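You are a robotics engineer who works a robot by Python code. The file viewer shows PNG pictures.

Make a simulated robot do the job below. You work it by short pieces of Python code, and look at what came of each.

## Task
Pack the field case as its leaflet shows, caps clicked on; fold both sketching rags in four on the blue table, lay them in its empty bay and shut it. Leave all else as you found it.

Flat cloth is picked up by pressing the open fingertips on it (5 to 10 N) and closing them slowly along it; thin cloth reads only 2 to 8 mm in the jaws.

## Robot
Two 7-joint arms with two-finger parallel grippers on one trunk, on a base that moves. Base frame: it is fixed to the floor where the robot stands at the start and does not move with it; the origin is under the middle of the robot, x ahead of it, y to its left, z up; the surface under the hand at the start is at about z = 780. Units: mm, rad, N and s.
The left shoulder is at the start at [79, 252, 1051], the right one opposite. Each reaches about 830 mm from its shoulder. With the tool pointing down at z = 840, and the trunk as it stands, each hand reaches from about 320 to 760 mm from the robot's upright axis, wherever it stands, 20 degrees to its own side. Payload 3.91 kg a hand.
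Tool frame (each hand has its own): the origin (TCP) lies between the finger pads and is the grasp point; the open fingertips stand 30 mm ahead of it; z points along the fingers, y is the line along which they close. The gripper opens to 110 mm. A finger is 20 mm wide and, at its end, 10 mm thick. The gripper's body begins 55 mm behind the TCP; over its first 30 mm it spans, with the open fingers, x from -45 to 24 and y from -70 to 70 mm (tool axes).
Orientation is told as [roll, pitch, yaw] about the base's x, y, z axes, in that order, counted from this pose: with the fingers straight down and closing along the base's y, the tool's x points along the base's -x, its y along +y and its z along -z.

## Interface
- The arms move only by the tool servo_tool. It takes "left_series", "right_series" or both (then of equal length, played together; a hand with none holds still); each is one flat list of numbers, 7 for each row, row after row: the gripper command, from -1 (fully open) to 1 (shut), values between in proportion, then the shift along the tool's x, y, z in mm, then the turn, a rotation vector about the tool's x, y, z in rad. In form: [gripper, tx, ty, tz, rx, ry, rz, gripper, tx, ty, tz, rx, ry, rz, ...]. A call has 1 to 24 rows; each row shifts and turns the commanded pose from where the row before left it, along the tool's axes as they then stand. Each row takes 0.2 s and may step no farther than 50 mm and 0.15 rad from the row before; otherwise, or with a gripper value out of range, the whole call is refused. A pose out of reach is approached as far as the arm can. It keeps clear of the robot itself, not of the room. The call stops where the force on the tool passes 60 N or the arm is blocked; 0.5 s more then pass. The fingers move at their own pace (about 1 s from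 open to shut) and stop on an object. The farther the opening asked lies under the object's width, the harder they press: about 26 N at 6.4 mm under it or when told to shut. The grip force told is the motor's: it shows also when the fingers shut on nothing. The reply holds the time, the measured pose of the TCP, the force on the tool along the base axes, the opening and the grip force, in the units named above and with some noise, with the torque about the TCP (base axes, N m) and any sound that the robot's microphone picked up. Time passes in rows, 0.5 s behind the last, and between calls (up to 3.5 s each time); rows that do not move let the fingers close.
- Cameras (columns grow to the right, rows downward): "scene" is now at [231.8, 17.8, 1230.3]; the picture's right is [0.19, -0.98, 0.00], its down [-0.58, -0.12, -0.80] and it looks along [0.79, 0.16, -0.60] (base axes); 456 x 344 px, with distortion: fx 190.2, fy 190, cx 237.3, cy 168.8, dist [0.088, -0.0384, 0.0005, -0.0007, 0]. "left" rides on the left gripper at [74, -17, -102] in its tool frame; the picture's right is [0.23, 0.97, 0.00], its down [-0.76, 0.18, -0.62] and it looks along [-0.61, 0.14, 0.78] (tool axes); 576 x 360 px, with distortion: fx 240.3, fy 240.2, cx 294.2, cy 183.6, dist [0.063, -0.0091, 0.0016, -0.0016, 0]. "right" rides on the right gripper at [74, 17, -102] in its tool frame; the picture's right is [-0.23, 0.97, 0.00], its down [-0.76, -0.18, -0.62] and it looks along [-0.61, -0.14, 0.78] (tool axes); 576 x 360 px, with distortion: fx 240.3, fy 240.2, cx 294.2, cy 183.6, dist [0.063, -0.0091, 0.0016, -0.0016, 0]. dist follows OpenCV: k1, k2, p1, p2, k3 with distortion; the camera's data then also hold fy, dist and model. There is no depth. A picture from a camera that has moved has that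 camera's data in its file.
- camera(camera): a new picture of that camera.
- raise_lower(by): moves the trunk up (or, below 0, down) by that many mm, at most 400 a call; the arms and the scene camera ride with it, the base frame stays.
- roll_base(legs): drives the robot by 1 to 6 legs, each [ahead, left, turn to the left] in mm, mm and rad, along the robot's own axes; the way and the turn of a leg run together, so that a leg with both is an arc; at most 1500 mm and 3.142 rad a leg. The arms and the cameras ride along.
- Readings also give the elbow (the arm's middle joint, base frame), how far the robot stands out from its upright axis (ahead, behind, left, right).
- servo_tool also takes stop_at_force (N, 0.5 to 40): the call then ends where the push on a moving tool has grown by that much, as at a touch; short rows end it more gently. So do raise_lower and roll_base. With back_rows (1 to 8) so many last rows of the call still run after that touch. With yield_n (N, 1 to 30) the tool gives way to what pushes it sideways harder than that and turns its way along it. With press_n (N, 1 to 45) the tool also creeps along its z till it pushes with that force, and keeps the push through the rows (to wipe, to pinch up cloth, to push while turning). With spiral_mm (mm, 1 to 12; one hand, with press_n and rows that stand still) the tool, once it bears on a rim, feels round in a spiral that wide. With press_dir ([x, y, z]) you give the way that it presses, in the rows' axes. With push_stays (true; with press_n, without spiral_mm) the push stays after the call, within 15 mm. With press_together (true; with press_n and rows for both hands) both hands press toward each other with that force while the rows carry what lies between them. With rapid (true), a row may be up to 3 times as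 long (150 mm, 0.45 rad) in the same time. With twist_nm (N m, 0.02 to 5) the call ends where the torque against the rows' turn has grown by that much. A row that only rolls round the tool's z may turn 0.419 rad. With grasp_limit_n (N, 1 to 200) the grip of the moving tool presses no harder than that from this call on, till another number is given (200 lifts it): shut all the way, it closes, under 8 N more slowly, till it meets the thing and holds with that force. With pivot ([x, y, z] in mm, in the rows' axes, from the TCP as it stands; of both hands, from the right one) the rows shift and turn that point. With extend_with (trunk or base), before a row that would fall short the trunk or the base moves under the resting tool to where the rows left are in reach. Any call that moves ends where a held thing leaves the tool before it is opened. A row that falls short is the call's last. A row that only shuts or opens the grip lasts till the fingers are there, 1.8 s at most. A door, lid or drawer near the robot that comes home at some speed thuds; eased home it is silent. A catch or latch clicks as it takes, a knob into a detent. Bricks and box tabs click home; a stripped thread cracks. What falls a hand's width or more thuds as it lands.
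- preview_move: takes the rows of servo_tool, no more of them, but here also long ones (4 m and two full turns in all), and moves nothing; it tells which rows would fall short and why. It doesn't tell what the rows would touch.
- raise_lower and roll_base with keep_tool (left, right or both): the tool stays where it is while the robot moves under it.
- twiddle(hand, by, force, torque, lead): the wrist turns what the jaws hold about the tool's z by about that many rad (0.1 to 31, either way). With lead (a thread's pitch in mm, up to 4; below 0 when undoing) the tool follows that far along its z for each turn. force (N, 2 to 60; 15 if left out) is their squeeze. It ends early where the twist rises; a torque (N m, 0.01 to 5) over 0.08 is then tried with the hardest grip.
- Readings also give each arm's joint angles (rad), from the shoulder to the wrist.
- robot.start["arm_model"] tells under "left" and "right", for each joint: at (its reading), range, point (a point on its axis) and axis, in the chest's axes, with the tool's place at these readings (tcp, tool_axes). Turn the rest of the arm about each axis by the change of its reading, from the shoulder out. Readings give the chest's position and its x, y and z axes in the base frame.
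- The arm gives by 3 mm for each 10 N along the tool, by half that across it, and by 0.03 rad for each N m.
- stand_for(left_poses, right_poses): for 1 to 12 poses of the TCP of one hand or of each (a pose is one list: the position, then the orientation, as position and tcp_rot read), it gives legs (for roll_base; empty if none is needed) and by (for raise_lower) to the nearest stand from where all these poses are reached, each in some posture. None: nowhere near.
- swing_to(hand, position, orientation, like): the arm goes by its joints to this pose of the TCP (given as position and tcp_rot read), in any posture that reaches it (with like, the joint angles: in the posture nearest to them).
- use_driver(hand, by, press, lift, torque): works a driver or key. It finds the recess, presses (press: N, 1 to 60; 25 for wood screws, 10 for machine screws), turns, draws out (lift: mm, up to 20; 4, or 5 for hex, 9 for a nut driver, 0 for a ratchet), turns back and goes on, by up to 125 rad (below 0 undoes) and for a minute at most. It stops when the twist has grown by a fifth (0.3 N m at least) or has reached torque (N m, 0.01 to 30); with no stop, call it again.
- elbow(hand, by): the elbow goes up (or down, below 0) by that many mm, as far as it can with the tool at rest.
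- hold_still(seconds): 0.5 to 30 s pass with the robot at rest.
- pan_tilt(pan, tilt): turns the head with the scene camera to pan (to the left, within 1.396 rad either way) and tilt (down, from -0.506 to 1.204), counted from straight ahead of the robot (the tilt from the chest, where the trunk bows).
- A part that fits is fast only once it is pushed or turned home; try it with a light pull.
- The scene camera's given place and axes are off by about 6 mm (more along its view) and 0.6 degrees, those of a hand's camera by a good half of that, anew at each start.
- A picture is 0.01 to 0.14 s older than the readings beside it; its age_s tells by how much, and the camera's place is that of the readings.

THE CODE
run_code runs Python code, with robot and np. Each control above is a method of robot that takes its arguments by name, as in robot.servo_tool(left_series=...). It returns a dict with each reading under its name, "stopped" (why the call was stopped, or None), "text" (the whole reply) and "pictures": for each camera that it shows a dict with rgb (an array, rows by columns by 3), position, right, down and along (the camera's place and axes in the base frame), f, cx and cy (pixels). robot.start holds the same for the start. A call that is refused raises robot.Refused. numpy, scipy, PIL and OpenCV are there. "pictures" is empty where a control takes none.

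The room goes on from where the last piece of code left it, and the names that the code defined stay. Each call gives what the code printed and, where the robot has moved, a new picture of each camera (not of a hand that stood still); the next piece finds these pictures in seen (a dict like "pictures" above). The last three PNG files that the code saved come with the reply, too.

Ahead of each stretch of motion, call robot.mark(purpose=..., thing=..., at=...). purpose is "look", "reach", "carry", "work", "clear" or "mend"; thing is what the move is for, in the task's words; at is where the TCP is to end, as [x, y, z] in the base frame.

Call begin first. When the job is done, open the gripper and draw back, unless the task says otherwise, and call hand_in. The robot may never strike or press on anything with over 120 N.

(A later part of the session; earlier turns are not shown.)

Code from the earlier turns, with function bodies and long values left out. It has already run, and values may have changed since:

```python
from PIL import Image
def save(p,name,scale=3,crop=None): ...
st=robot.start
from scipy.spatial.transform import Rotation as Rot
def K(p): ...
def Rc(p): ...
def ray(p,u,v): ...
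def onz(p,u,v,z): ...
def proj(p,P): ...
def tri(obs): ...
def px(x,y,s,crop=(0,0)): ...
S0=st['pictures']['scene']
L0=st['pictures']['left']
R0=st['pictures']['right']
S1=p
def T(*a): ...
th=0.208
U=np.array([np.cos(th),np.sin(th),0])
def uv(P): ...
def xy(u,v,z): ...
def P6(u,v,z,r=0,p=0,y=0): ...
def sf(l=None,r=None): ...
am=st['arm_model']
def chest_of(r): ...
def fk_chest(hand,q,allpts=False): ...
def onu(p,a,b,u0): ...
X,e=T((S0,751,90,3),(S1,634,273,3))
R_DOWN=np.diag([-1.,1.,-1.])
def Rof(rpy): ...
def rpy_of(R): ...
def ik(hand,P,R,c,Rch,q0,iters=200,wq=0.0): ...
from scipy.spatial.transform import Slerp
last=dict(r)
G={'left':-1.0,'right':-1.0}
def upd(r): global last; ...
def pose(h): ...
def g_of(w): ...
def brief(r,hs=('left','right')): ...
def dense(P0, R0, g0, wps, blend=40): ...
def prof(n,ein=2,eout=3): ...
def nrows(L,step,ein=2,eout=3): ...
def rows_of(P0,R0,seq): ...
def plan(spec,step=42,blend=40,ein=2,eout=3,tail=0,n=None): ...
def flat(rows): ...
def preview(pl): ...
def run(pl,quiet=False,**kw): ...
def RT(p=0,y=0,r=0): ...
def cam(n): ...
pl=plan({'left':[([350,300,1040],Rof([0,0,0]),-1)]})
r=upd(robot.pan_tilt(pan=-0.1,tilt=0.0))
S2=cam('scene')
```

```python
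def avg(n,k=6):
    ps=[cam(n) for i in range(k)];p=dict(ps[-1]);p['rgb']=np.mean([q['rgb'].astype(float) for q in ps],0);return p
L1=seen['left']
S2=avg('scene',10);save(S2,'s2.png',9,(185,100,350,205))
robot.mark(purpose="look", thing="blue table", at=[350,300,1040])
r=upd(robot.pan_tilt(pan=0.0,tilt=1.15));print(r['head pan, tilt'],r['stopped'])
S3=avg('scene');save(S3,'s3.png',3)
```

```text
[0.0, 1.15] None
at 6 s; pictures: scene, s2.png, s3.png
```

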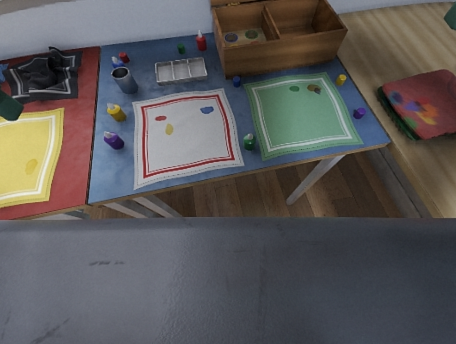

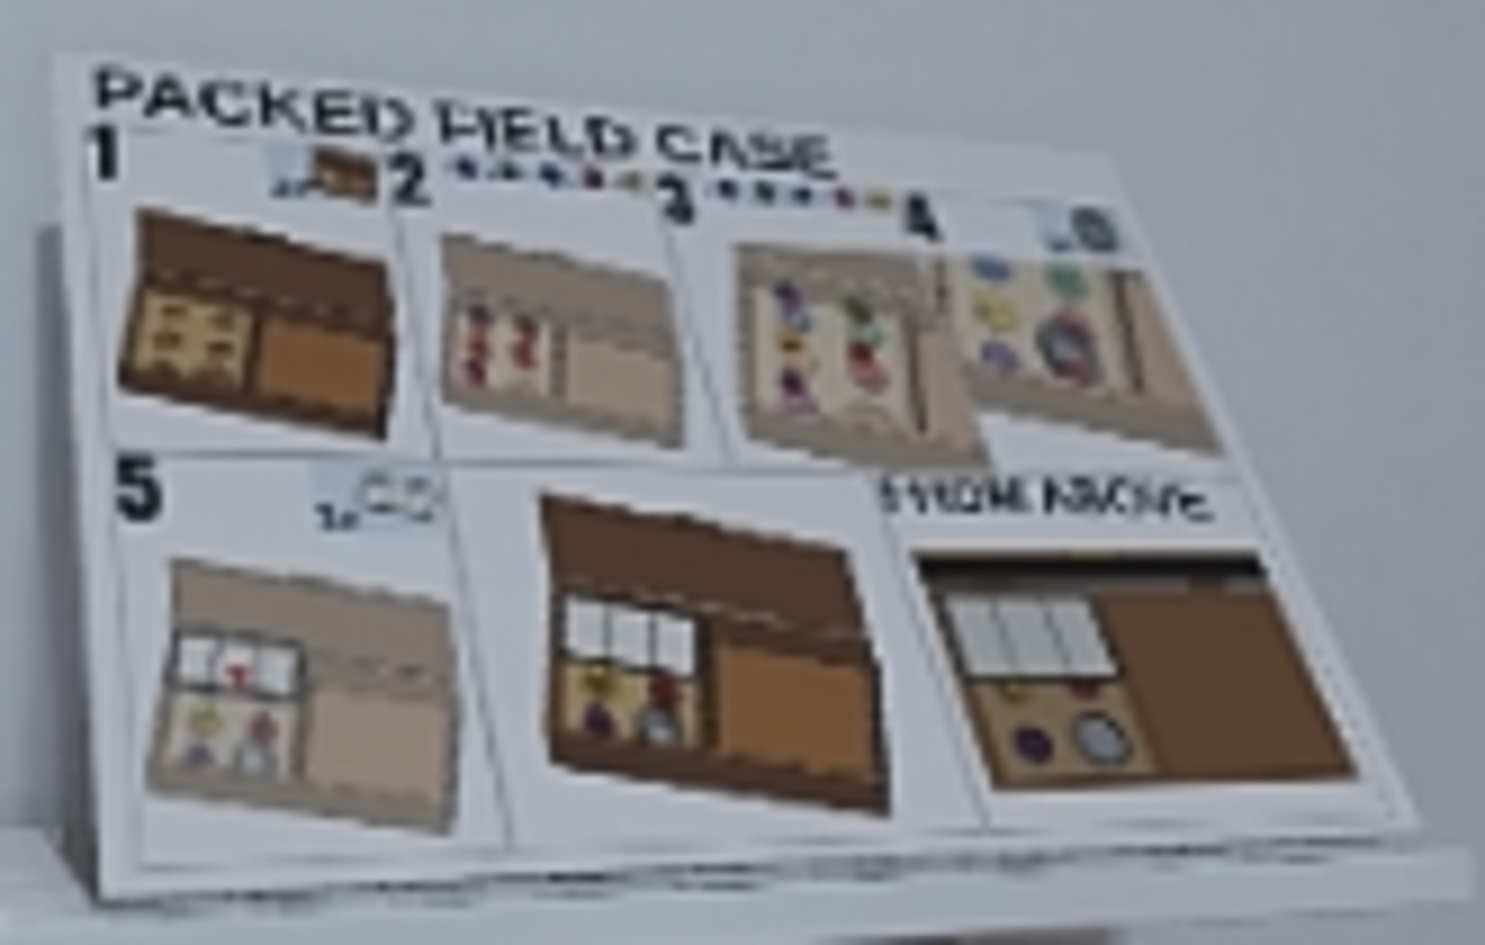

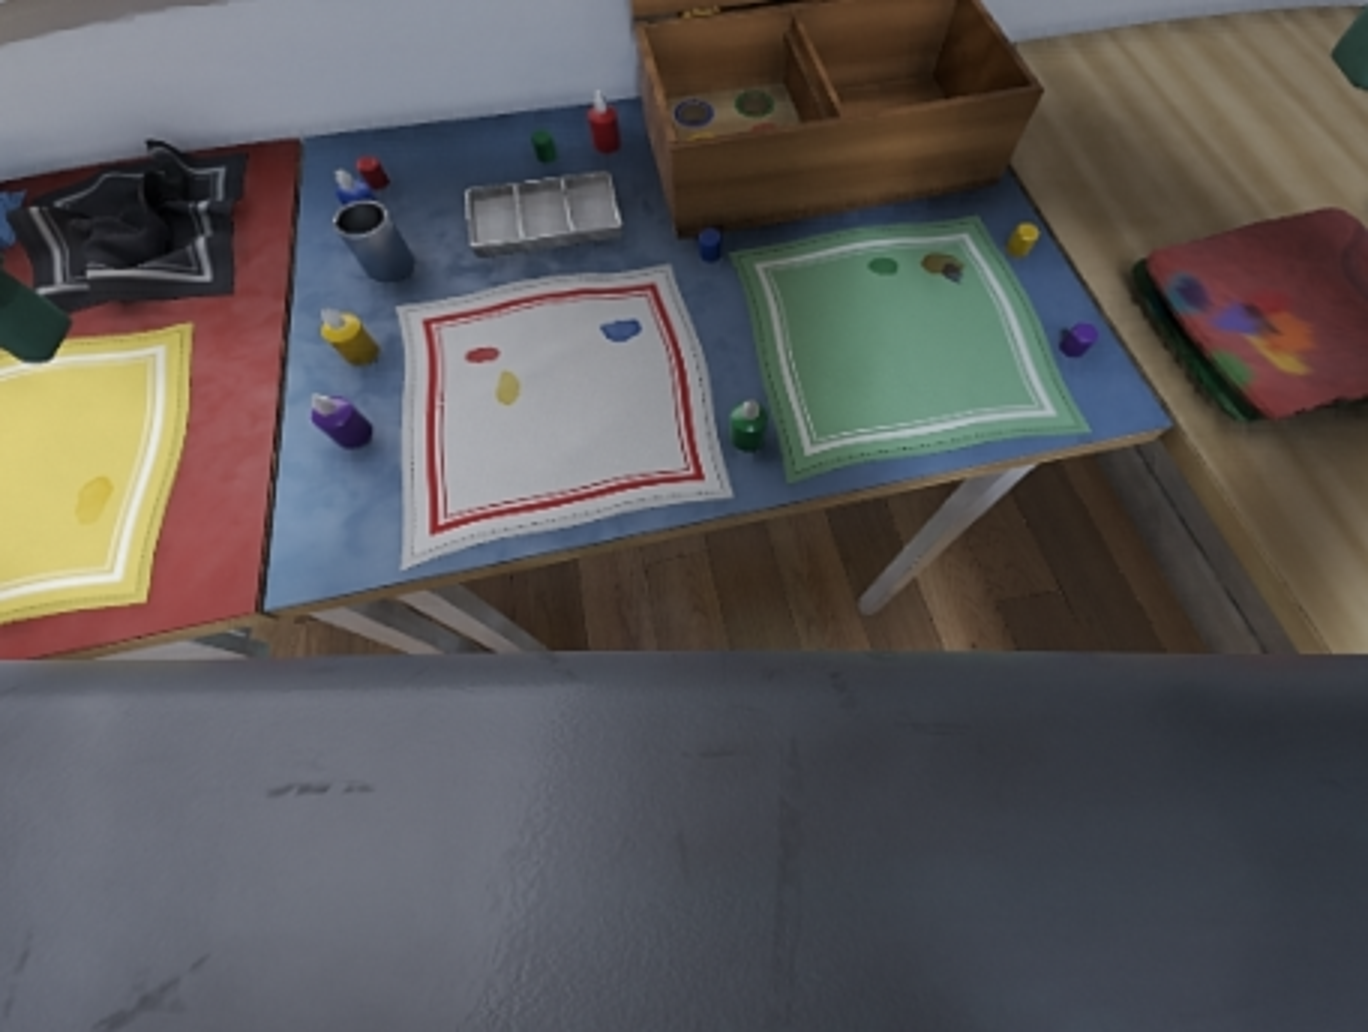

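```python
pl=plan({'left':[([380,295,985],Rof([0,0,-0.5]),g_of(64))]})
print(preview(pl))
robot.mark(purpose="reach", thing="purple bottle", at=[451,285,835])
r=run(pl)
L2=avg('left');save(L2,'l2.png',2.5);save(L1,'l1.png',2.5)
```

```text
every row is in reach
t=7.9 stopped=None
 left uvz=[432.4 210.4 985.1] rot=[-0.002, 0.0, -0.711] F=[-0.1, -0.1, 0.1] w=64.0 gf=0.1 q=[2.43, 1.19, -1.45, 2.26, 1.91, -1.8, 0.61]
 left joints allow a turn about the tool's z of: [3.665, -2.443]
at 8 s; pictures: scene, left, l2.png, l1.png
```

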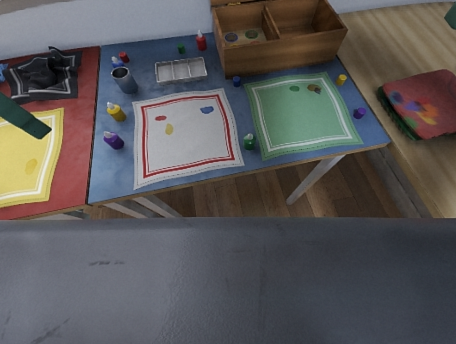

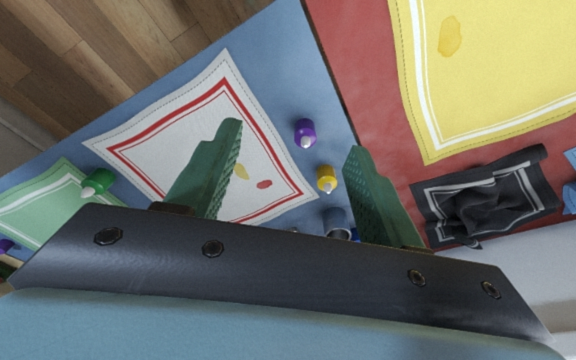

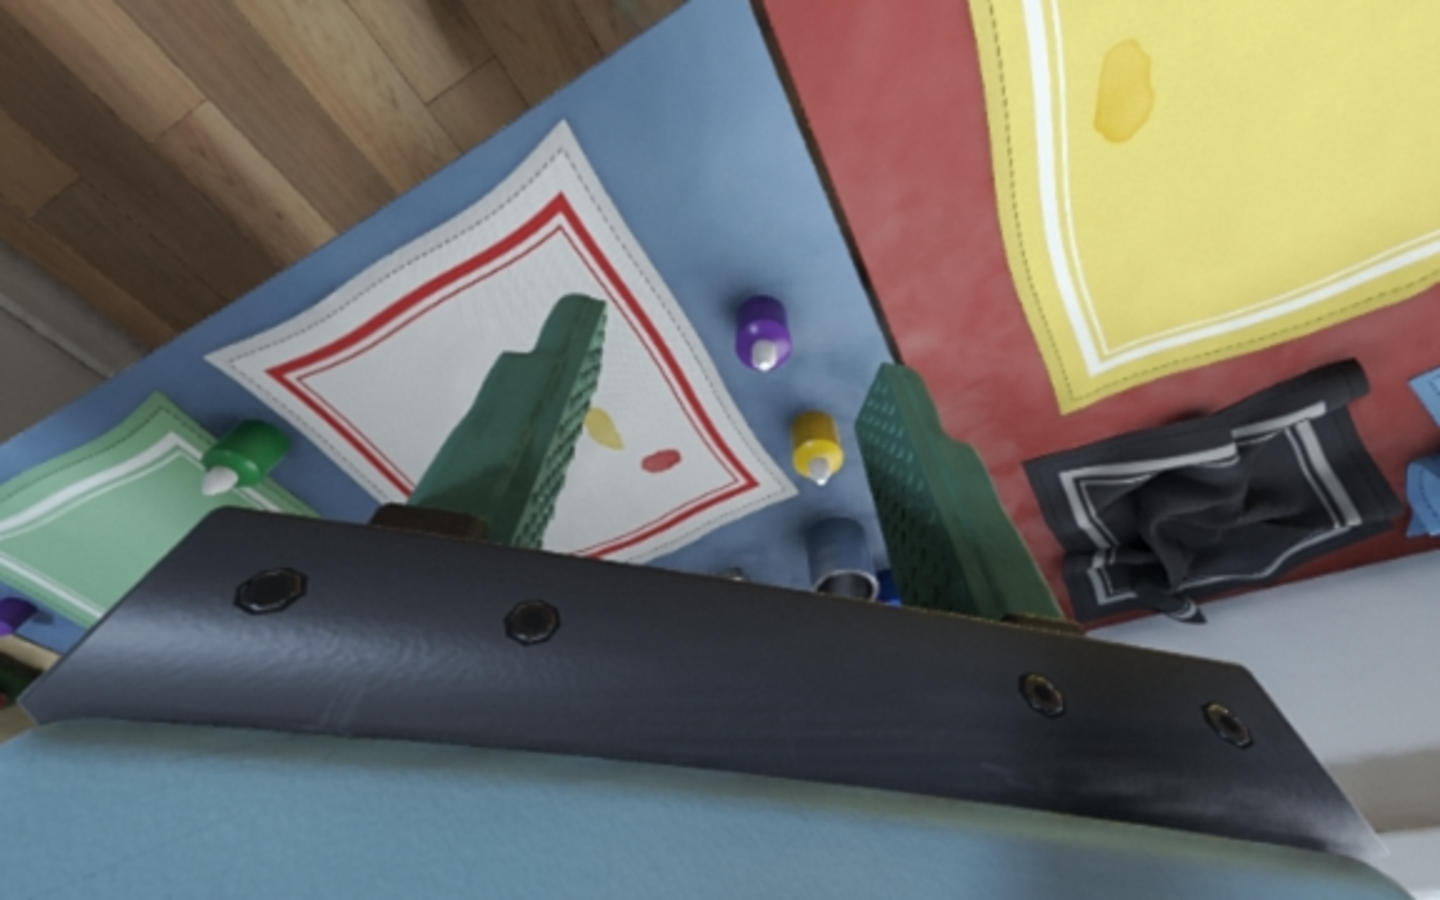

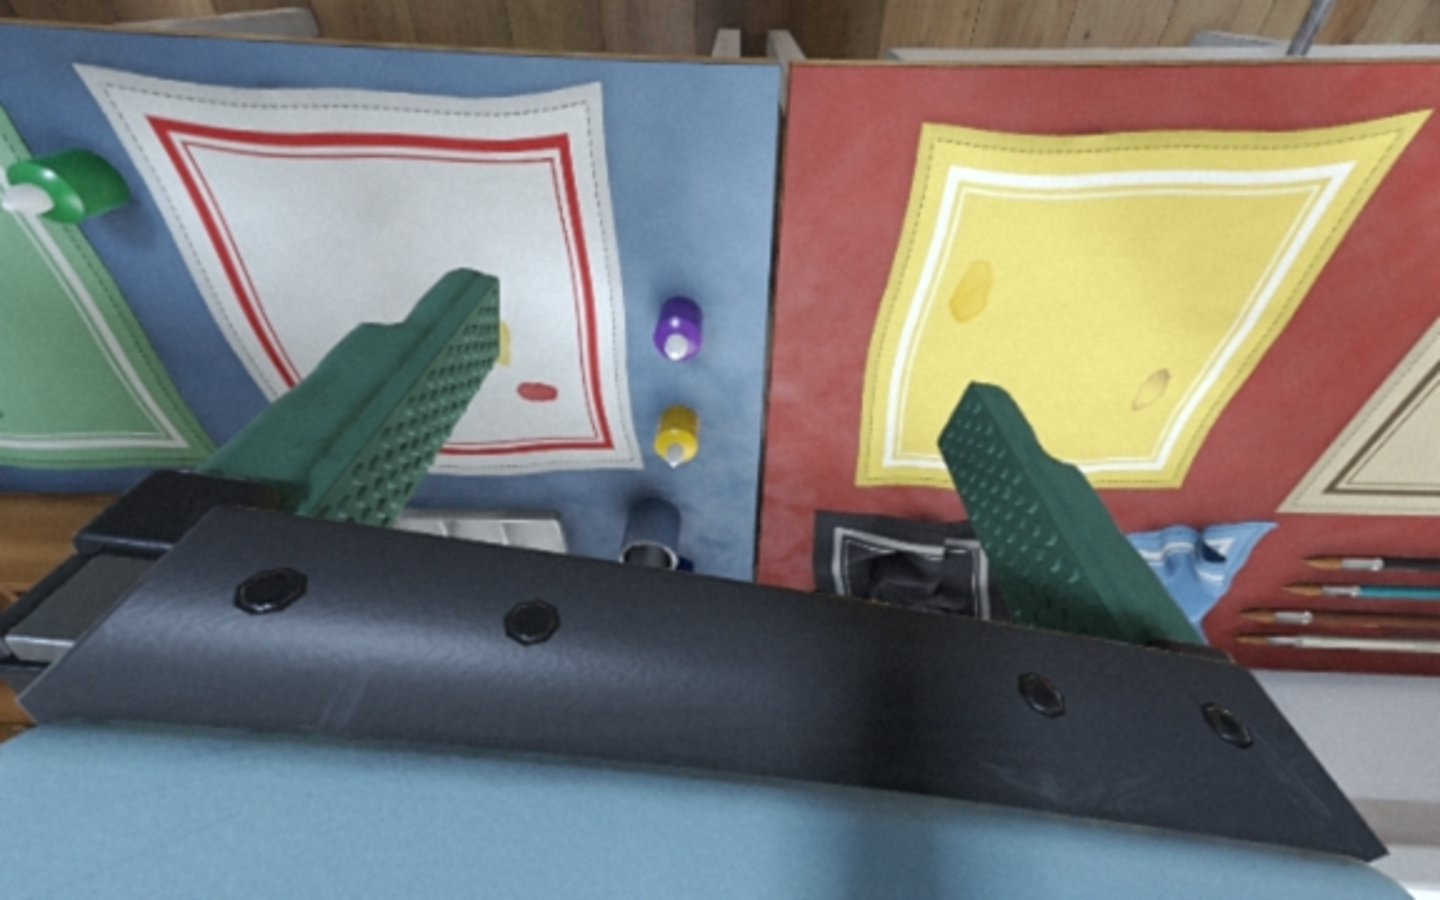

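```python
for a in (0,50,100,150,200,260):
    print([onz(L2,a,0,z) for z in (0,250)])
from scipy.optimize import least_squares
# frames: picture + the camera's name
FR={'S0':(S0,'scene'),'S3':(S3,'scene'),'S1':(S1,'scene'),'L0':(L0,'left'),'L1':(L1,'left'),'L2':(L2,'left'),'R0':(R0,'right')}
OBS=[]
def ob(pt,**kw):
    for f,(x,y) in kw.items():
        s=3 if f.startswith('S') else 2.5
        OBS.append((pt,f,*px(x,y,s)))
ob('t_wFL',S0=(428,942),S3=(402,568),L0=(851,144),L1=(601,82),L2=(564,119))
ob('t_wFR',S0=(816,919),S3=(733,497),L0=(496,141),L1=(74,64),L2=(204,356))
ob('t_wBR',S0=(770,625),S3=(670,265),L0=(561,433),R0=(1207,349),S1=(693,775))
ob('t_wBL',S0=(523,634),S3=(397,307),L0=(816,433),L1=(643,468),L2=(797,492))
ob('t_gFL',S0=(882,912),S3=(788,481),L0=(431,142),R0=(1114,16),L2=(158,391))
ob('t_gFR',S0=(1268,920),S3=(1089,431),L0=(31,106),R0=(706,211))
ob('t_gBR',S0=(1079,628),S3=(978,216),L0=(220,420),R0=(822,475),S1=(990,740))
ob('t_gBL',S0=(827,622),S3=(731,253),L0=(499,431),S1=(751,764))
ob('t_red',S0=(582,688),S3=(482,354),L0=(747,372),L1=(537,391),L2=(661,461),S1=(480,888))
ob('t_blue',S0=(715,682),S3=(621,330),L0=(613,371),R0=(1309,231),S1=(636,855))
ob('t_gst',S0=(981,660),S3=(883,266),R0=(930,398),S1=(906,786))
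ob('t_yFR',S0=(174,926),S3=(147,602),L0=(1082,168),L1=(923,123))
ob('t_yBR',S0=(356,628),S3=(192,323),L1=(856,486),L2=(1062,414),S1=(196,849))
ob('purple',S0=(424,718),S3=(313,394),L0=(883,342),L1=(676,358),L2=(765,370))
ob('yellow',S0=(465,634),S3=(324,309),L0=(861,429),L1=(674,467),L2=(822,485))
ob('green',S0=(843,795),S3=(753,401),L0=(457,241),L2=(203,493),R0=(1217,101))
def corr(p,c,d=None):
    R=Rc(p);q=dict(p);R2=R@Rot.from_rotvec(c[3:]).as_matrix()
    q['position']=np.array(p['position'])+R@c[:3]+(0 if d is None else d)
    q['right'],q['down'],q['along']=R2.T;return q
CAL={n:np.zeros(6) for n in('scene','left','right')}
def bundle(extra=None,show=True):
    pts=sorted({o[0] for o in OBS});fr=[f for f in FR if any(o[1]==f for o in OBS)]
    X0=[]
    for n in pts:
        o=[(FR[f][0],a,b) for m,f,a,b in OBS if m==n]
        X0.append(tri(o)[0] if len(o)>1 and not n.startswith('t_') else onz(*o[0],777))
    x0=np.r_[np.zeros(18),777,np.zeros(3*len(fr)),np.ravel(X0)]
    def un(x):
        C=dict(zip(('scene','left','right'),x[:18].reshape(3,6)*[1,1,1,.001,.001,.001]));D=dict(zip(fr,x[19:19+3*len(fr)].reshape(-1,3)))
        return C,x[18],D,dict(zip(pts,x[19+3*len(fr):].reshape(-1,3)))
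    def res(x):
        C,zt,D,X=un(x);out=[]
        for f in fr:
            pp=corr(FR[f][0],C[FR[f][1]],D[f]);o=[o for o in OBS if o[1]==f]
            out+=list(((proj(pp,[X[a[0]] for a in o])-np.array([a[2:] for a in o]))/0.5).ravel())
        for n in C: out+=list(C[n]/(np.array([4,4,6,.007,.007,.007])*(1 if n=='scene' else .55)))
        for f in fr: out+=list(D[f]/(1.0 if FR[f][1]=='scene' else 1.5))
        out+=[(X[n][2]-zt)/0.5 for n in pts if n.startswith('t_')]
        if extra: out+=extra(C,zt,D,X)
        return np.array(out)
    s=least_squares(res,x0,loss='soft_l1');C,zt,D,X=un(s.x)
    if show:
        print('cost',s.cost,'n',len(s.fun),'zt',zt)
        for n in C: print(n,C[n]*[1,1,1,1000,1000,1000])
        print(D)
        for n in pts: print(n,uv(X[n]),[round(float(np.linalg.norm(proj(corr(FR[f][0],C[FR[f][1]],D[f]),X[n])[0]-(a,b))),1) for m,f,a,b in OBS if m==n])
    return C,zt,D,X
C,zt,D,X=bundle()
save(L2,'a.png',8,(260,100,380,210));save(L2,'b.png',8,(60,150,140,210))
```

```text
[array([  95.5, -668.7,    0. ]), array([ 144.2, -442.5,  250. ])]
[array([ 134.2, -509.2,    0. ]), array([ 174. , -319.7,  250. ])]
[array([ 173.6, -347.1,    0. ]), array([ 204.3, -194.8,  250. ])]
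[array([ 214.2, -182.2,    0. ]), array([235.6, -67.8, 250. ])]
[array([256.6, -14.7,   0. ]), array([268.2,  61.2, 250. ])]
[array([310.2, 188.5,   0. ]), array([309.5, 217.8, 250. ])]
cost 22.026614340425247 n 206 zt 776.8537305750406
scene [-0.7  1.   5.1  5.   3.9  4.4]
left [ 0.3  0.3  3.3 -3.8  1.1 -3.5]
right [-0.5 -1.1 -2.9  4.8  0.9 -0.8]
{'S0': array([ 0.3,  0.4, -0.1]), 'S3': array([-0.4, -0.1,  0.2]), 'S1': array([ 0.1, -0.2,  0. ]), 'L0': array([-2.4, -0.3, -0.4]), 'L1': array([ 1.4, -0.1, -0.3]), 'L2': array([1. , 0.2, 0.4]), 'R0': array([-0.7, -0.1,  0.1])}
green [ 438.1 -122.   829.1] [0.4, 1.1, 0.6, 0.2, 0.2]
purple [507.3 187.8 828.6] [0.5, 0.2, 0.2, 0.3, 0.8]
t_blue [570.3 -37.8 776.8] [0.2, 0.1, 0.4, 0.2, 0.1]
t_gBL [ 641.  -154.6  776.9] [0.3, 0.4, 0.5, 0.3]
t_gBR [ 633.4 -403.6  776.9] [0.8, 0.3, 0.4, 0.4, 0.7]
t_gFL [ 389.9 -144.6  776.7] [0.2, 0.4, 0.2, 0.1, 0.3]
t_gFR [ 382.8 -394.6  776.9] [0.2, 0.3, 0.2, 0.2]
t_gst [ 593.7 -293.2  776.8] [0.1, 0.2, 0.3, 0.3]
t_red [566.8  84.6 776.9] [0.3, 0.2, 0.2, 0.6, 0.2, 0.3]
t_wBL [633.4 154.2 777. ] [0.5, 0.3, 0.2, 0.3, 0.3]
t_wBR [639.3 -95.2 776.8] [0.1, 0.3, 0.4, 0.0, 0.2]
t_wFL [380.3 151.1 776.8] [0.5, 0.4, 0.1, 0.3, 0.2]
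t_wFR [386.4 -99.6 776.9] [0.2, 0.3, 0.3, 0.3, 0.2]
t_yBR [647.8 323.4 776.9] [0.2, 0.2, 0.2, 0.1, 0.2]
t_yFR [393.6 318.6 776.8] [0.5, 0.2, 0.1, 0.1]
yellow [589.9 183.9 828.6] [0.7, 0.7, 0.3, 0.0, 0.3]
at 8 s; pictures: a.png, b.png
```

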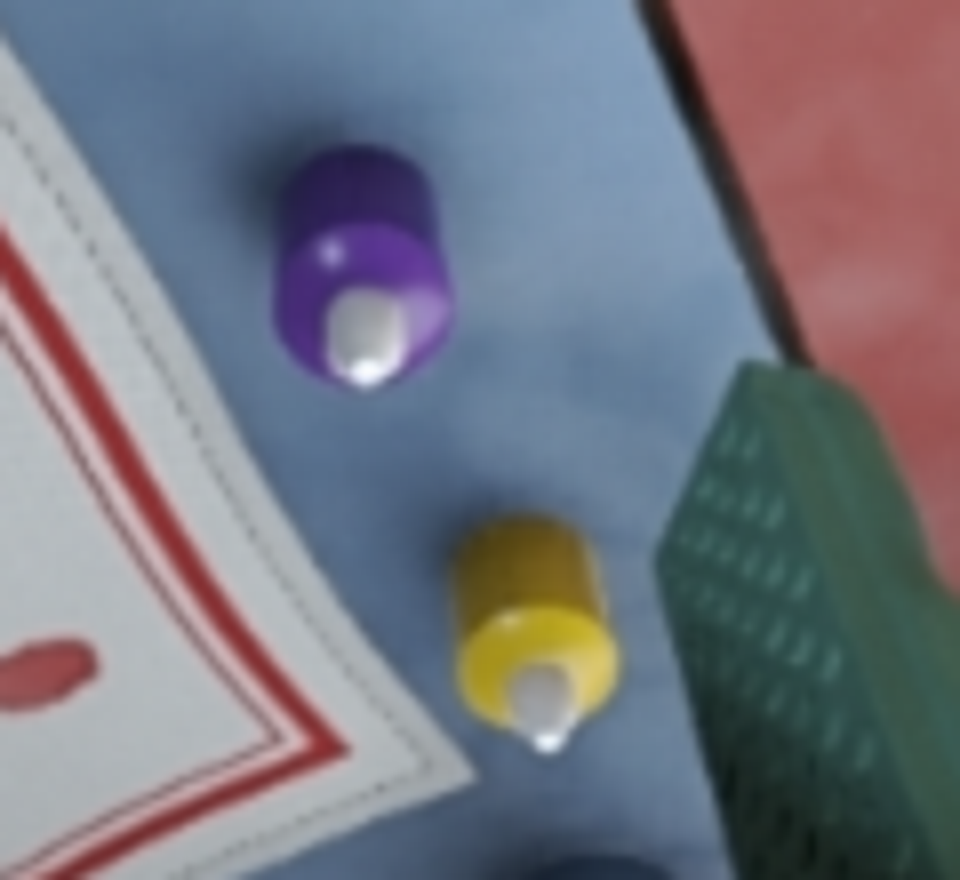

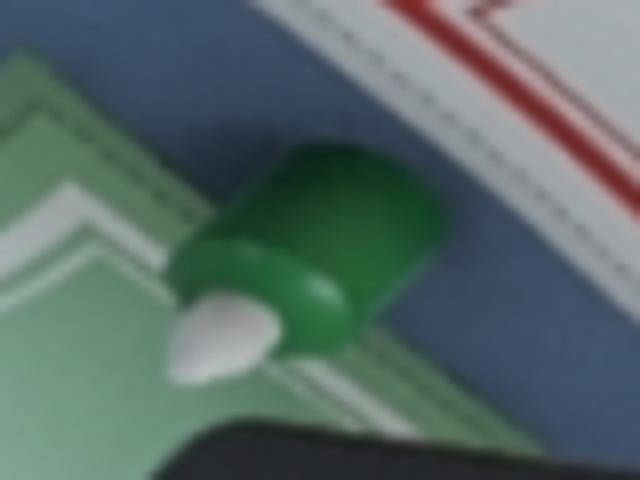

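```python
from PIL import ImageDraw
CAL.update(C)
def cc(p,n): return corr(p,CAL[n])
def circ(c,rad,R=np.eye(3),n=48):
    a=np.linspace(0,2*np.pi,n);return np.array(c)+(R@np.array([np.cos(a)*rad,np.sin(a)*rad,0*a])).T
def over(p,lines,name=None,s=6,crop=None,gain=1.0,col=(255,0,255)):
    a=np.clip(255*(np.asarray(p['rgb'],float)/255)**(1/gain),0,255).astype(np.uint8)
    im=Image.fromarray(a);crop=crop or (0,0,im.width,im.height);crop=tuple(int(c) for c in crop);im=im.crop(crop)
    im=im.resize((int(im.width*s),int(im.height*s)),Image.BICUBIC);d=ImageDraw.Draw(im)
    for Ln in lines:
        q=(proj(p,Ln)-np.array(crop[:2])+0.5)*s-0.5
        if len(q)==1: d.line([(q[0][0]-5,q[0][1]),(q[0][0]+5,q[0][1])],fill=col);d.line([(q[0][0],q[0][1]-5),(q[0][0],q[0][1]+5)],fill=col)
        else: d.line([tuple(x) for x in q],fill=col,width=1)
    if name: im.save(name)
    return im
def around(p,P,hw=30,hh=None):
    c=proj(p,P)[0];hh=hh or hw;return (int(c[0]-hw),int(c[1]-hh),int(c[0]-hw)+2*hw,int(c[1]-hh)+2*hh)
def row(ims,name):
    W=sum(i.width for i in ims);H=max(i.height for i in ims);o=Image.new('RGB',(W,H));x=0
    for i in ims:o.paste(i,(x,0));x+=i.width
    o.save(name)
ZT=776
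def bottle(P,z0=ZT):
    return [circ([P[0],P[1],z0+h],r_) for h,r_ in((0,14),(31,14),(37,6),(44,6),(52,2))]
ims=[]
for f,n in(('L2','purple'),('L2','green'),('S3','purple'),('S0','yellow')):
    pp=corr(FR[f][0],C[FR[f][1]],D[f]);hw=30 if f[0]=='L' else 18
    ims.append(over(pp,bottle(X[n]),s=400/2/hw,crop=around(pp,X[n]-[0,0,25],hw)))
row(ims,'a.png')
def fingers(h,w=None):
    P,R=pose(h);w=w or last[h+'_width'];out=[]
    for sg in(-1,1):
        out.append([P+R@np.array(a) for a in([10,sg*w/2,-30],[10,sg*w/2,30],[-10,sg*w/2,30],[-10,sg*w/2,-30])])
        out.append([P+R@np.array(a) for a in([10,sg*w/2,30],[10,sg*(w/2+10),30],[10,sg*(w/2+10),0])])
    return out
over(cc(L2,'left'),fingers('left'),'b.png',5,(150,90,440,260),1.4)
```

```text
at 8 s; pictures: a.png, b.png
```

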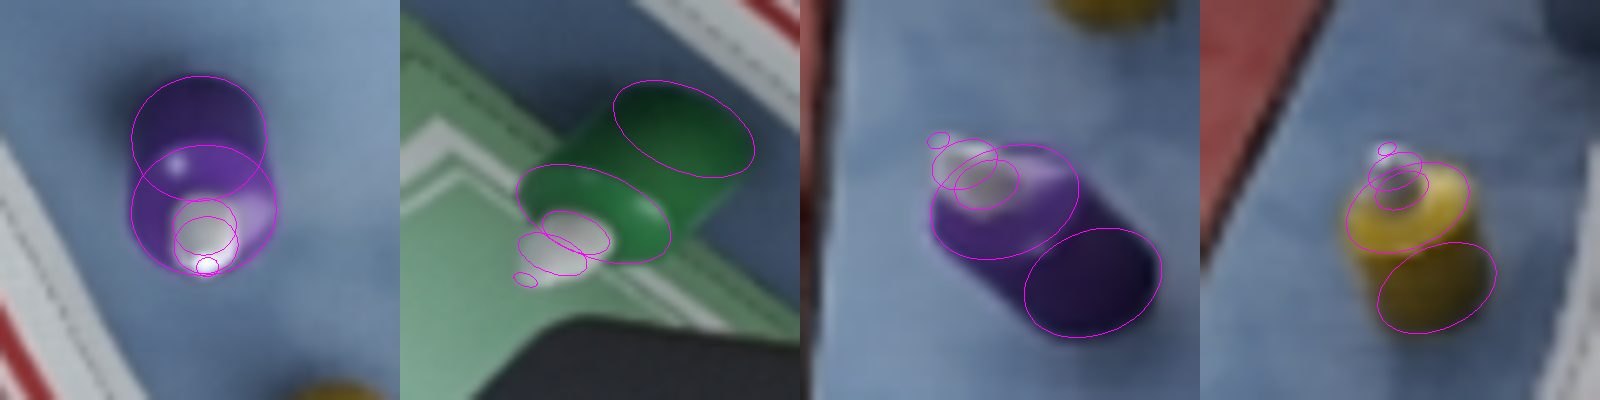

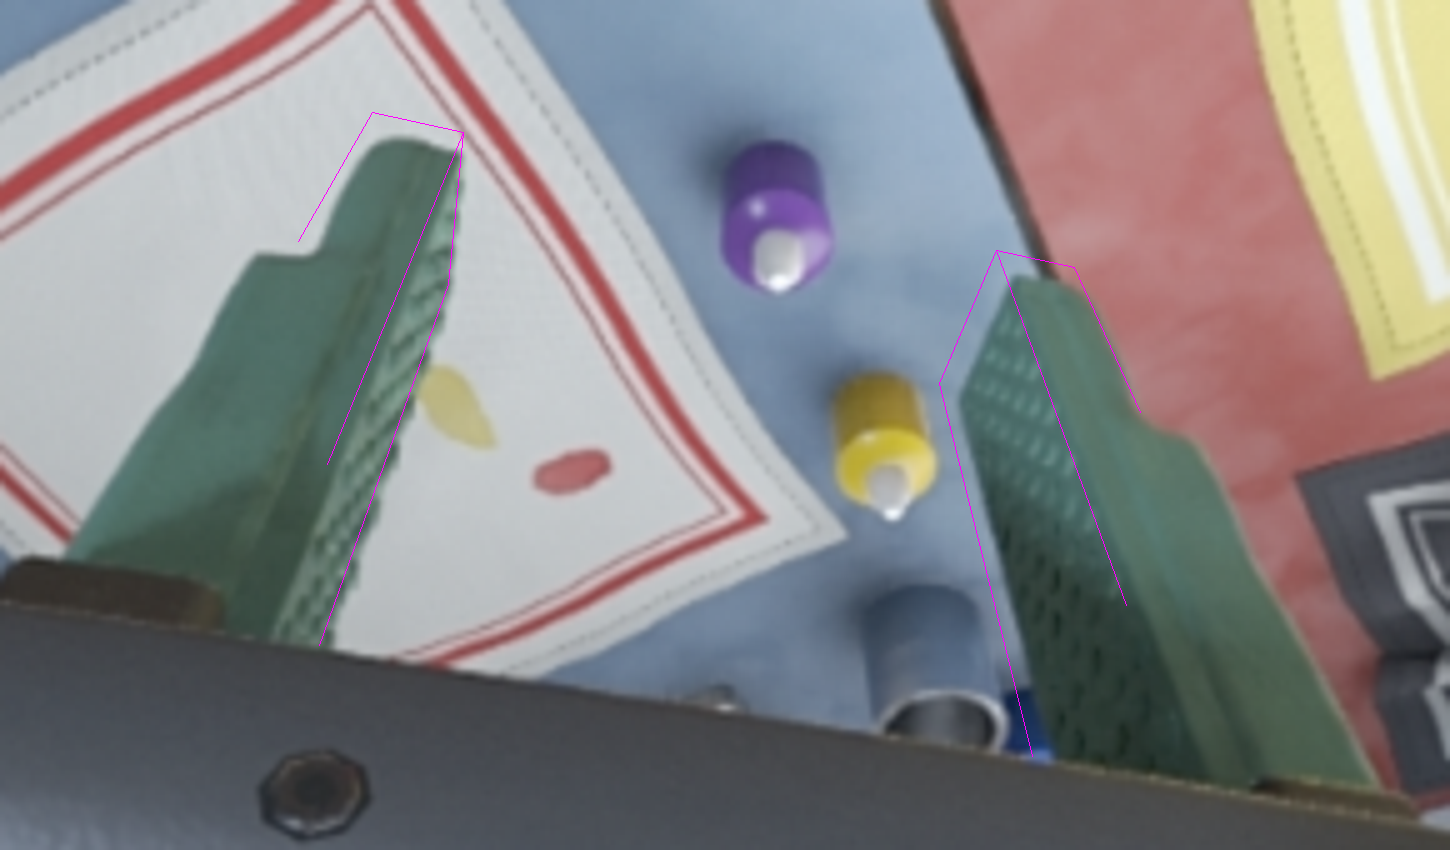

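```python
def crop(p,c,s,gain=1.3): return over(p,[],None,s,c,gain)
row([crop(L1,(160,95,220,155),8),crop(L1,(365,140,425,200),8)],'a.png')
row([crop(R0,(175,140,235,200),8),crop(R0,(375,100,435,160),8)],'b.png')
crop(S3,(200,0,360,100),9).save('c.png')
```

```text
at 8 s; pictures: a.png, b.png, c.png
```

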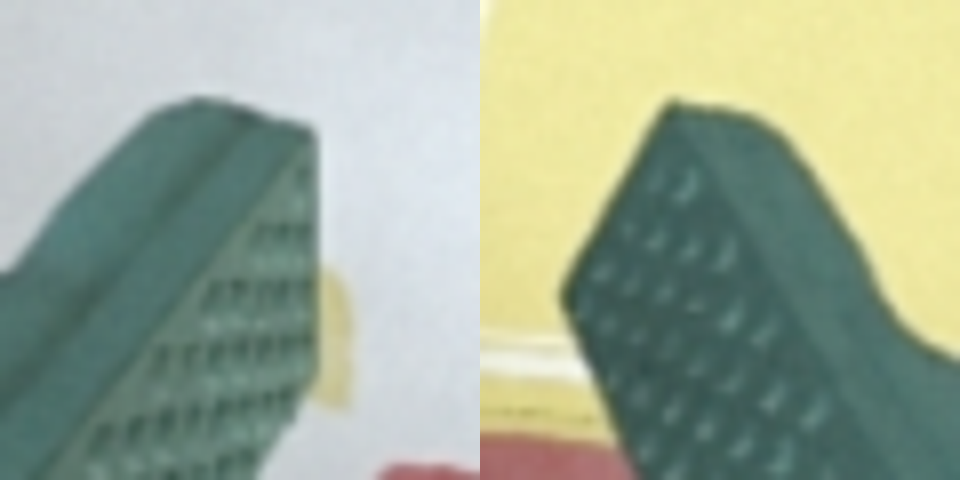

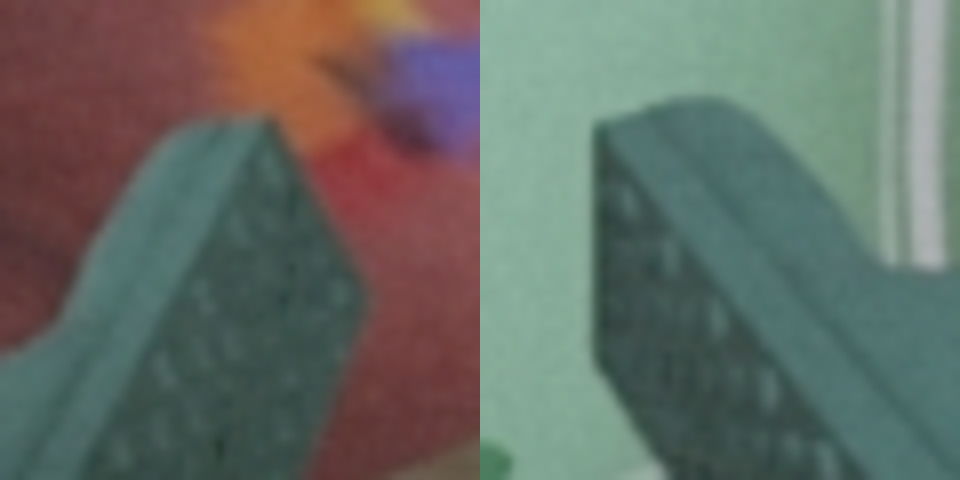

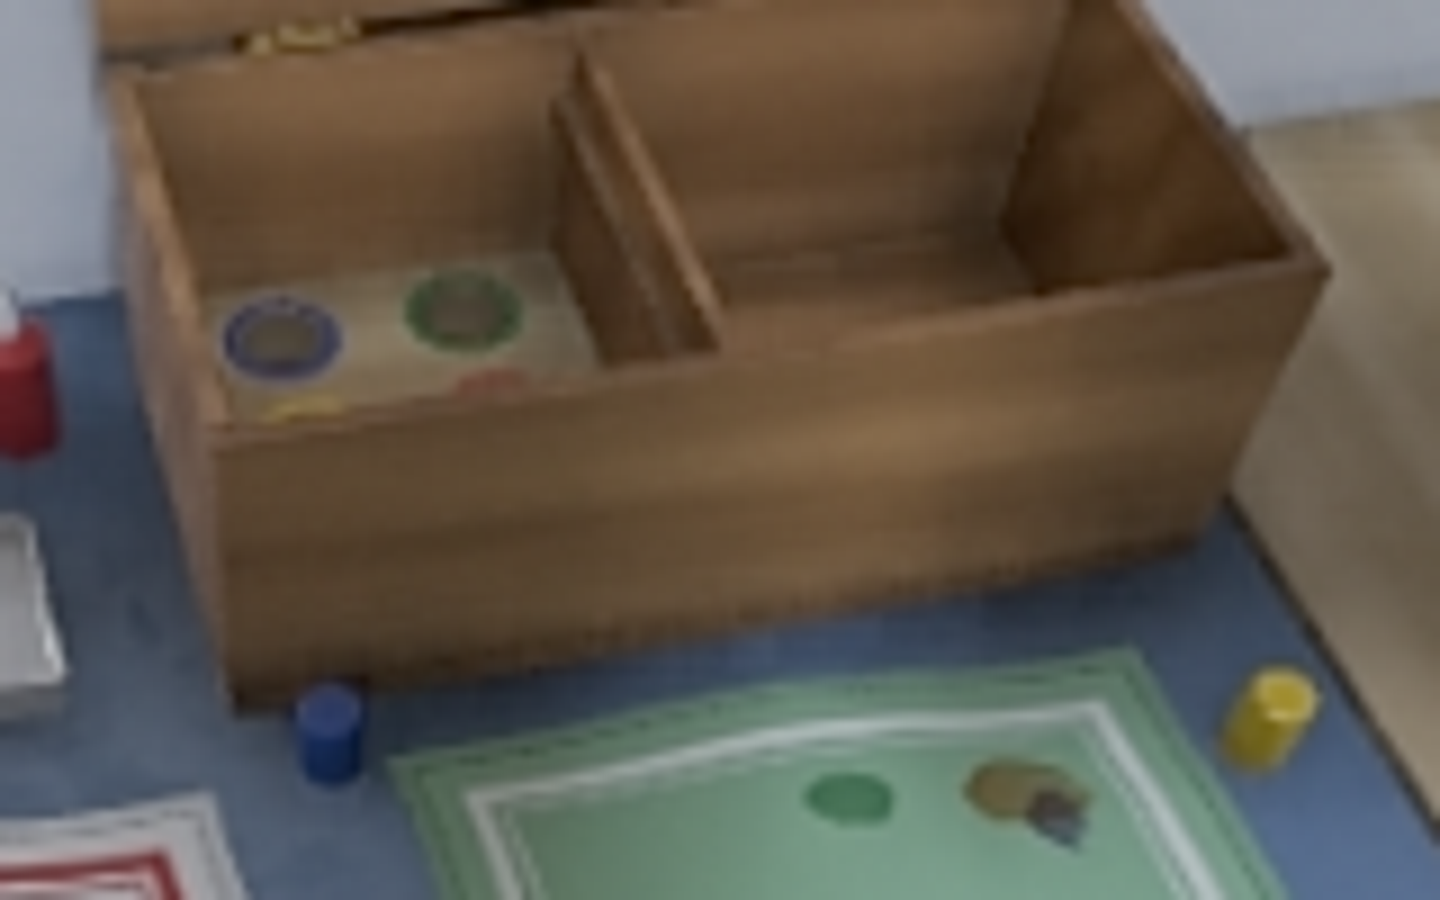

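```python
def mount(h):
    s=-1 if h=='left' else 1
    p=st['pictures'][h];P=np.array(st[h+'_position']);R=Rof(st[h+'_tcp_rot'])
    q=dict(p);q['position']=np.array([74,17*s,-102.]);M=R.T@Rc(p);q['right'],q['down'],q['along']=M.T
    print(h,R.T@(np.array(p['position'])-P),np.round(M.T,3).tolist());return q
MT={h:mount(h) for h in('left','right')}
FOB={'left':[((10,-55,30),px(317,128,8,(160,95))),((-10,-55,30),px(318,378,8,(160,95))),((10,55,30),px(671-480,98,8,(365,140))),((-10,55,30),px(560-480,296,8,(365,140))),
  ((10,-32,30),px(461,153,5,(150,90))),((10,32,30),px(1014,275,5,(150,90))),((-10,32,30),px(960,402,5,(150,90)))],
 'right':[((10,-55,30),px(272,116,8,(175,140))),((-10,-55,30),px(371,303,8,(175,140))),((10,55,30),px(594-480,124,8,(375,100))),((-10,55,30),px(592-480,362,8,(375,100)))]}
def fx(C,zt,D,X):
    out=[]
    for h in FOB:
        q=corr(MT[h],C[h]);out+=list(((proj(q,[a for a,b in FOB[h]])-np.array([b for a,b in FOB[h]]))/0.8).ravel())
    return out
def ob2(pt,f,x,y,s,c): OBS.append((pt,f,*px(x,y,s,c[:2])))
c3=(200,0)
ob('cFL',S0=(783,537),S1=(700,676),R0=(1259,458));ob2('cFL','S3',212,450,9,c3)
ob('cFR',S0=(1124,537),S1=(1012,641));ob2('cFR','S3',1332,270,9,c3)
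ob('t_cFL',S0=(780,602),S1=(702,745),L0=(551,457));ob2('t_cFL','S3',233,715,9,c3)
ob('t_cFR',S0=(1098,597),S1=(999,705));ob2('t_cFR','S3',1197,547,9,c3)
ob('wblue',S0=(803,507),S1=(719,636));ob2('wblue','S3',281,338,9,c3)
ob('wgreen',S0=(856,506),S1=(769,631));ob2('wgreen','S3',463,310,9,c3)
ob('ycap',S0=(1132,654),L0=(152,381),R0=(782,453));ob2('ycap','S3',1284,693,9,c3)
ob('pcap',S0=(1227,782),L0=(55,237),R0=(724,338),S3=(1085,333))
ob('bcap',S0=(808,606),L0=(513,446));ob2('bcap','S3',329,708,9,c3)
ob('red',S0=(729,491),S1=(643,625),S3=(599,92))
ob('blue',L0=(833,553),S3=(338,172))
ob('gcap',S0=(679,511),S3=(542,138),R0=(1355,480),S1=(590,654))
ob('rcap',L0=(816,564),S3=(368,163))
ob('cup',L0=(821,506),S3=(361,218))
C,zt,D,X=bundle(fx);print(np.array(fx(C,zt,D,X))*.8)
```

```text
left [  73.1  -17.6 -102.5] [[0.228, 0.974, -0.001], [-0.761, 0.177, -0.623], [-0.607, 0.143, 0.782]]
right [  74.3   17.1 -102.9] [[-0.226, 0.974, 0.0], [-0.762, -0.176, -0.623], [-0.607, -0.141, 0.782]]
cost 46.22478801055608 n 318 zt 773.2541114223002
scene [0.4 2.2 7.  2.8 5.8 4.7]
left [-1.1 -1.9  6.9 -4.3 -0.6 -4. ]
right [-1.7 -0.7  0.1  5.5 -0.1 -1.5]
{'S0': array([ 0.1,  0.2, -0.3]), 'S3': array([0.7, 0.1, 0.4]), 'S1': array([-0.3, -0.3, -0.6]), 'L0': array([-3.2, -0.1,  0.6]), 'L1': array([ 0.8, -0. ,  0.1]), 'L2': array([1.4, 0.5, 0.8]), 'R0': array([-1.8, -0.4, -0.2])}
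bcap [ 639.1 -135.5  798.7] [0.4, 0.1, 0.2]
blue [755.8 179.5 817.9] [0.1, 0.1]
cFL [ 678.2 -110.8  856.4] [0.6, 0.4, 0.1, 0.8]
cFR [ 675.2 -443.5  858. ] [0.4, 0.2, 0.1]
cup [686.7 157.7 822.1] [0.3, 0.4]
gcap [814.    1.  790.3] [0.3, 0.3, 0.1, 0.6]
green [ 438.2 -124.1  825.6] [0.3, 1.0, 0.7, 0.2, 0.2]
pcap [ 464.5 -422.4  790.8] [1.0, 0.8, 0.2, 0.2]
purple [507.5 186.1 825.2] [0.4, 0.1, 0.2, 0.3, 0.7]
rcap [805.  169.2 790.4] [0.1, 0.1]
red [810.8 -63.3 826.8] [0.8, 0.3, 0.3]
t_blue [570.5 -39.9 773.1] [0.2, 0.2, 0.3, 0.2, 0.0]
t_cFL [ 671.4 -111.7  773.3] [0.1, 0.2, 0.1, 0.3]
t_cFR [ 673.8 -445.9  773.3] [1.5, 0.2, 0.7]
t_gBL [ 641.  -156.9  773.3] [0.3, 0.3, 0.3, 0.3]
t_gBR [ 633.5 -406.5  773.3] [0.9, 0.3, 0.6, 0.6, 0.9]
t_gFL [ 390.  -146.7  773.1] [0.3, 0.4, 0.1, 0.2, 0.3]
t_gFR [ 382.6 -397.4  773.3] [0.4, 0.2, 0.2, 0.3]
t_gst [ 593.5 -295.7  773.2] [0.2, 0.2, 0.4, 0.4]
t_red [567.   82.7 773.3] [0.2, 0.2, 0.2, 0.5, 0.3, 0.3]
t_wBL [633.6 152.3 773.4] [0.4, 0.3, 0.1, 0.4, 0.4]
t_wBR [639.4 -97.4 773.2] [0.2, 0.3, 0.6, 0.1, 0.3]
t_wFL [380.5 149.5 773.2] [0.5, 0.3, 0.2, 0.2, 0.2]
t_wFR [ 386.5 -101.6  773.3] [0.4, 0.4, 0.3, 0.3, 0.2]
t_yBR [647.9 321.3 773.3] [0.1, 0.1, 0.1, 0.1, 0.1]
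t_yFR [393.9 316.9 773.3] [0.4, 0.5, 0.0, 0.1]
wblue [ 818.8 -157.5  792.4] [0.2, 0.1, 0.1]
wgreen [ 808.  -219.9  800.2] [0.3, 0.2, 0.1]
ycap [ 584.1 -424.9  790.8] [0.7, 0.3, 0.6, 0.9]
yellow [590.1 182.1 824.9] [0.6, 0.7, 0.4, 0.0, 0.3]
[-0.1 -0.6  0.4  0.7  0.1 -0.3 -0.7  0.7  1.2 -0.3 -0.1 -0.8 -1.2  0.7
 -0.3 -1.2  0.5  0.3  0.1 -0.1 -0.3  0.8]
at 8 s; pictures: none, as the robot has not moved
```

```python
CAL.update({n:C[n].copy() for n in C})
q=corr(MT['left'],CAL['left'])
def onx(p,a,b,x): 
    d=ray(p,a,b);o=np.array(p['position']);return o+d*(x-o[0])/d[0]
for xs in (10,7):
  print([onx(q,*px(x,y,5,(150,90)),xs) for x,y in((372,148),(318,252),(257,254),(190,372),(66,552),(0,582))])
  print([onx(q,*px(x,y,5,(150,90)),xs) for x,y in((1075,287),(1145,425),(1195,445),(1245,560),(1378,790))])
print([onx(q,*px(x,y,5,(150,90)),10) for x,y in((461,153),(270,636),(1014,275),(1200,780))])
crop(S0,(0,0,220,210),5,1.6).save('a.png')
```

```text
[array([ 10. , -41.2,  25.9]), array([ 10. , -41.1,   3.3]), array([ 10. , -45.7,   0.9]), array([ 10. , -45.3, -17.6]), array([ 10. , -45.8, -38.1]), array([ 10. , -48.2, -41.4])]
[array([10. , 39.6, 29.2]), array([10. , 40.6,  2.3]), array([10. , 45.4,  0.5]), array([ 10. ,  44.5, -16.5]), array([ 10. ,  46. , -40.4])]
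[array([  7. , -42.4,  31.8]), array([  7. , -42.2,   8.2]), array([  7. , -47.1,   5.7]), array([  7. , -46.6, -13.8]), array([  7. , -47.2, -35.3]), array([  7. , -49.7, -38.7])]
[array([ 7. , 42.4, 35.4]), array([ 7. , 43.4,  7.1]), array([ 7. , 48.4,  5.2]), array([  7. ,  47.5, -12.6]), array([  7. ,  49.1, -37.7])]
[array([ 10. , -32.5,  29.3]), array([ 10. , -32.2, -42.5]), array([10. , 31.9, 29. ]), array([ 10. ,  31.5, -42.3])]
at 8 s; pictures: a.png
```

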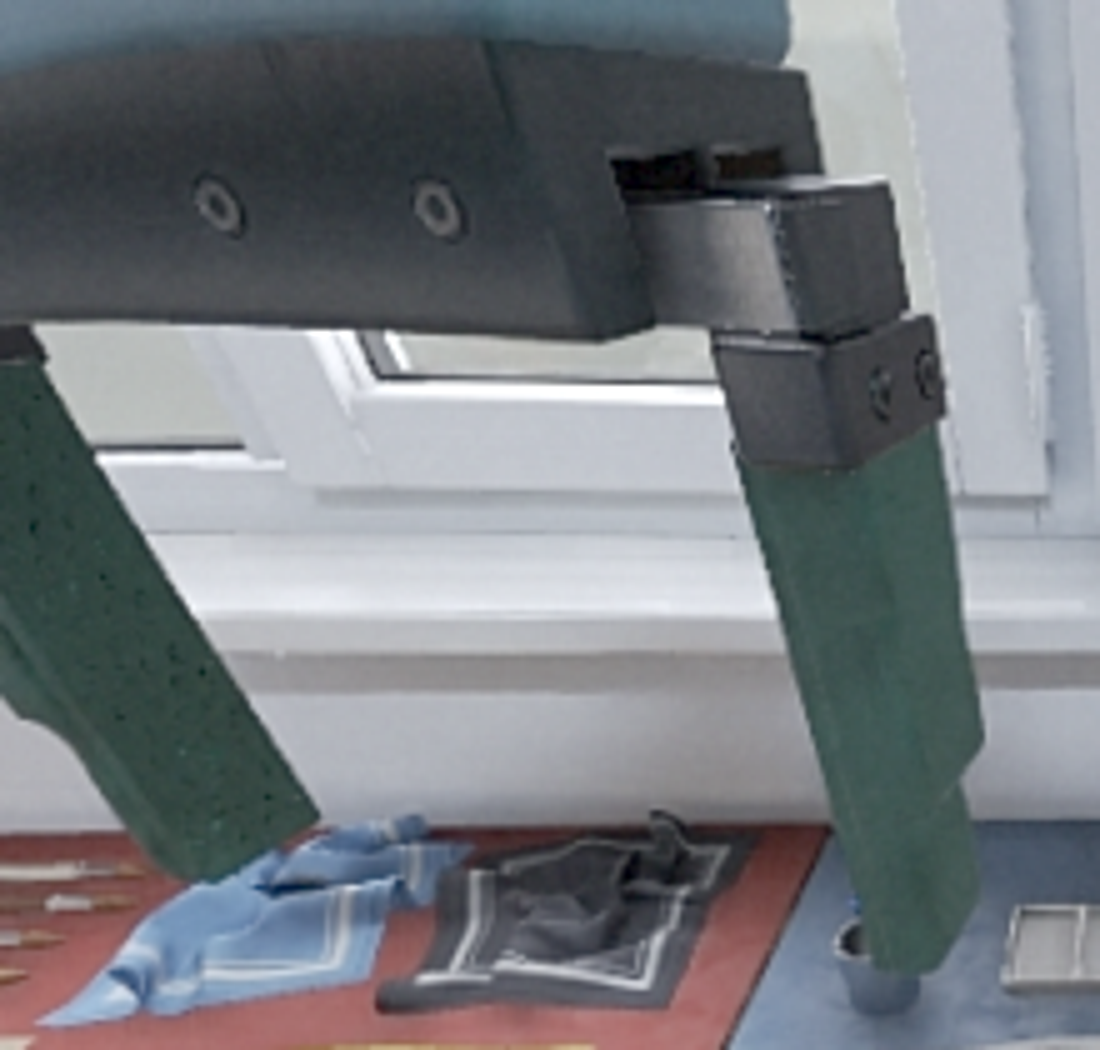

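```python
Pb=X['purple'].copy();Rg=Rof([0,0,-0.2])
pl=plan({'left':[([Pb[0],Pb[1],885],Rg,g_of(50)),([Pb[0],Pb[1],822],Rg,None)]},step=35)
print(preview(pl))
robot.mark(purpose="reach", thing="purple bottle", at=[Pb[0],Pb[1],822])
r=run(pl)
L3=avg('left',3);q=cc(L3,'left')
over(q,bottle(Pb,774)+fingers('left'),'a.png',6,(190,70,400,220),1.3)
```

```text
every row is in reach
t=9.8 stopped=None
 left uvz=[507.7 186.2 821.6] rot=[0.007, 0.002, -0.407] F=[0.3, 0.0, 0.0] w=49.4 gf=0.1 q=[2.1, 1.06, -1.65, 2.05, 1.5, -1.49, 0.8]
 left joints allow a turn about the tool's z of: [3.665, -2.094]
at 10 s; pictures: scene, left, a.png
```

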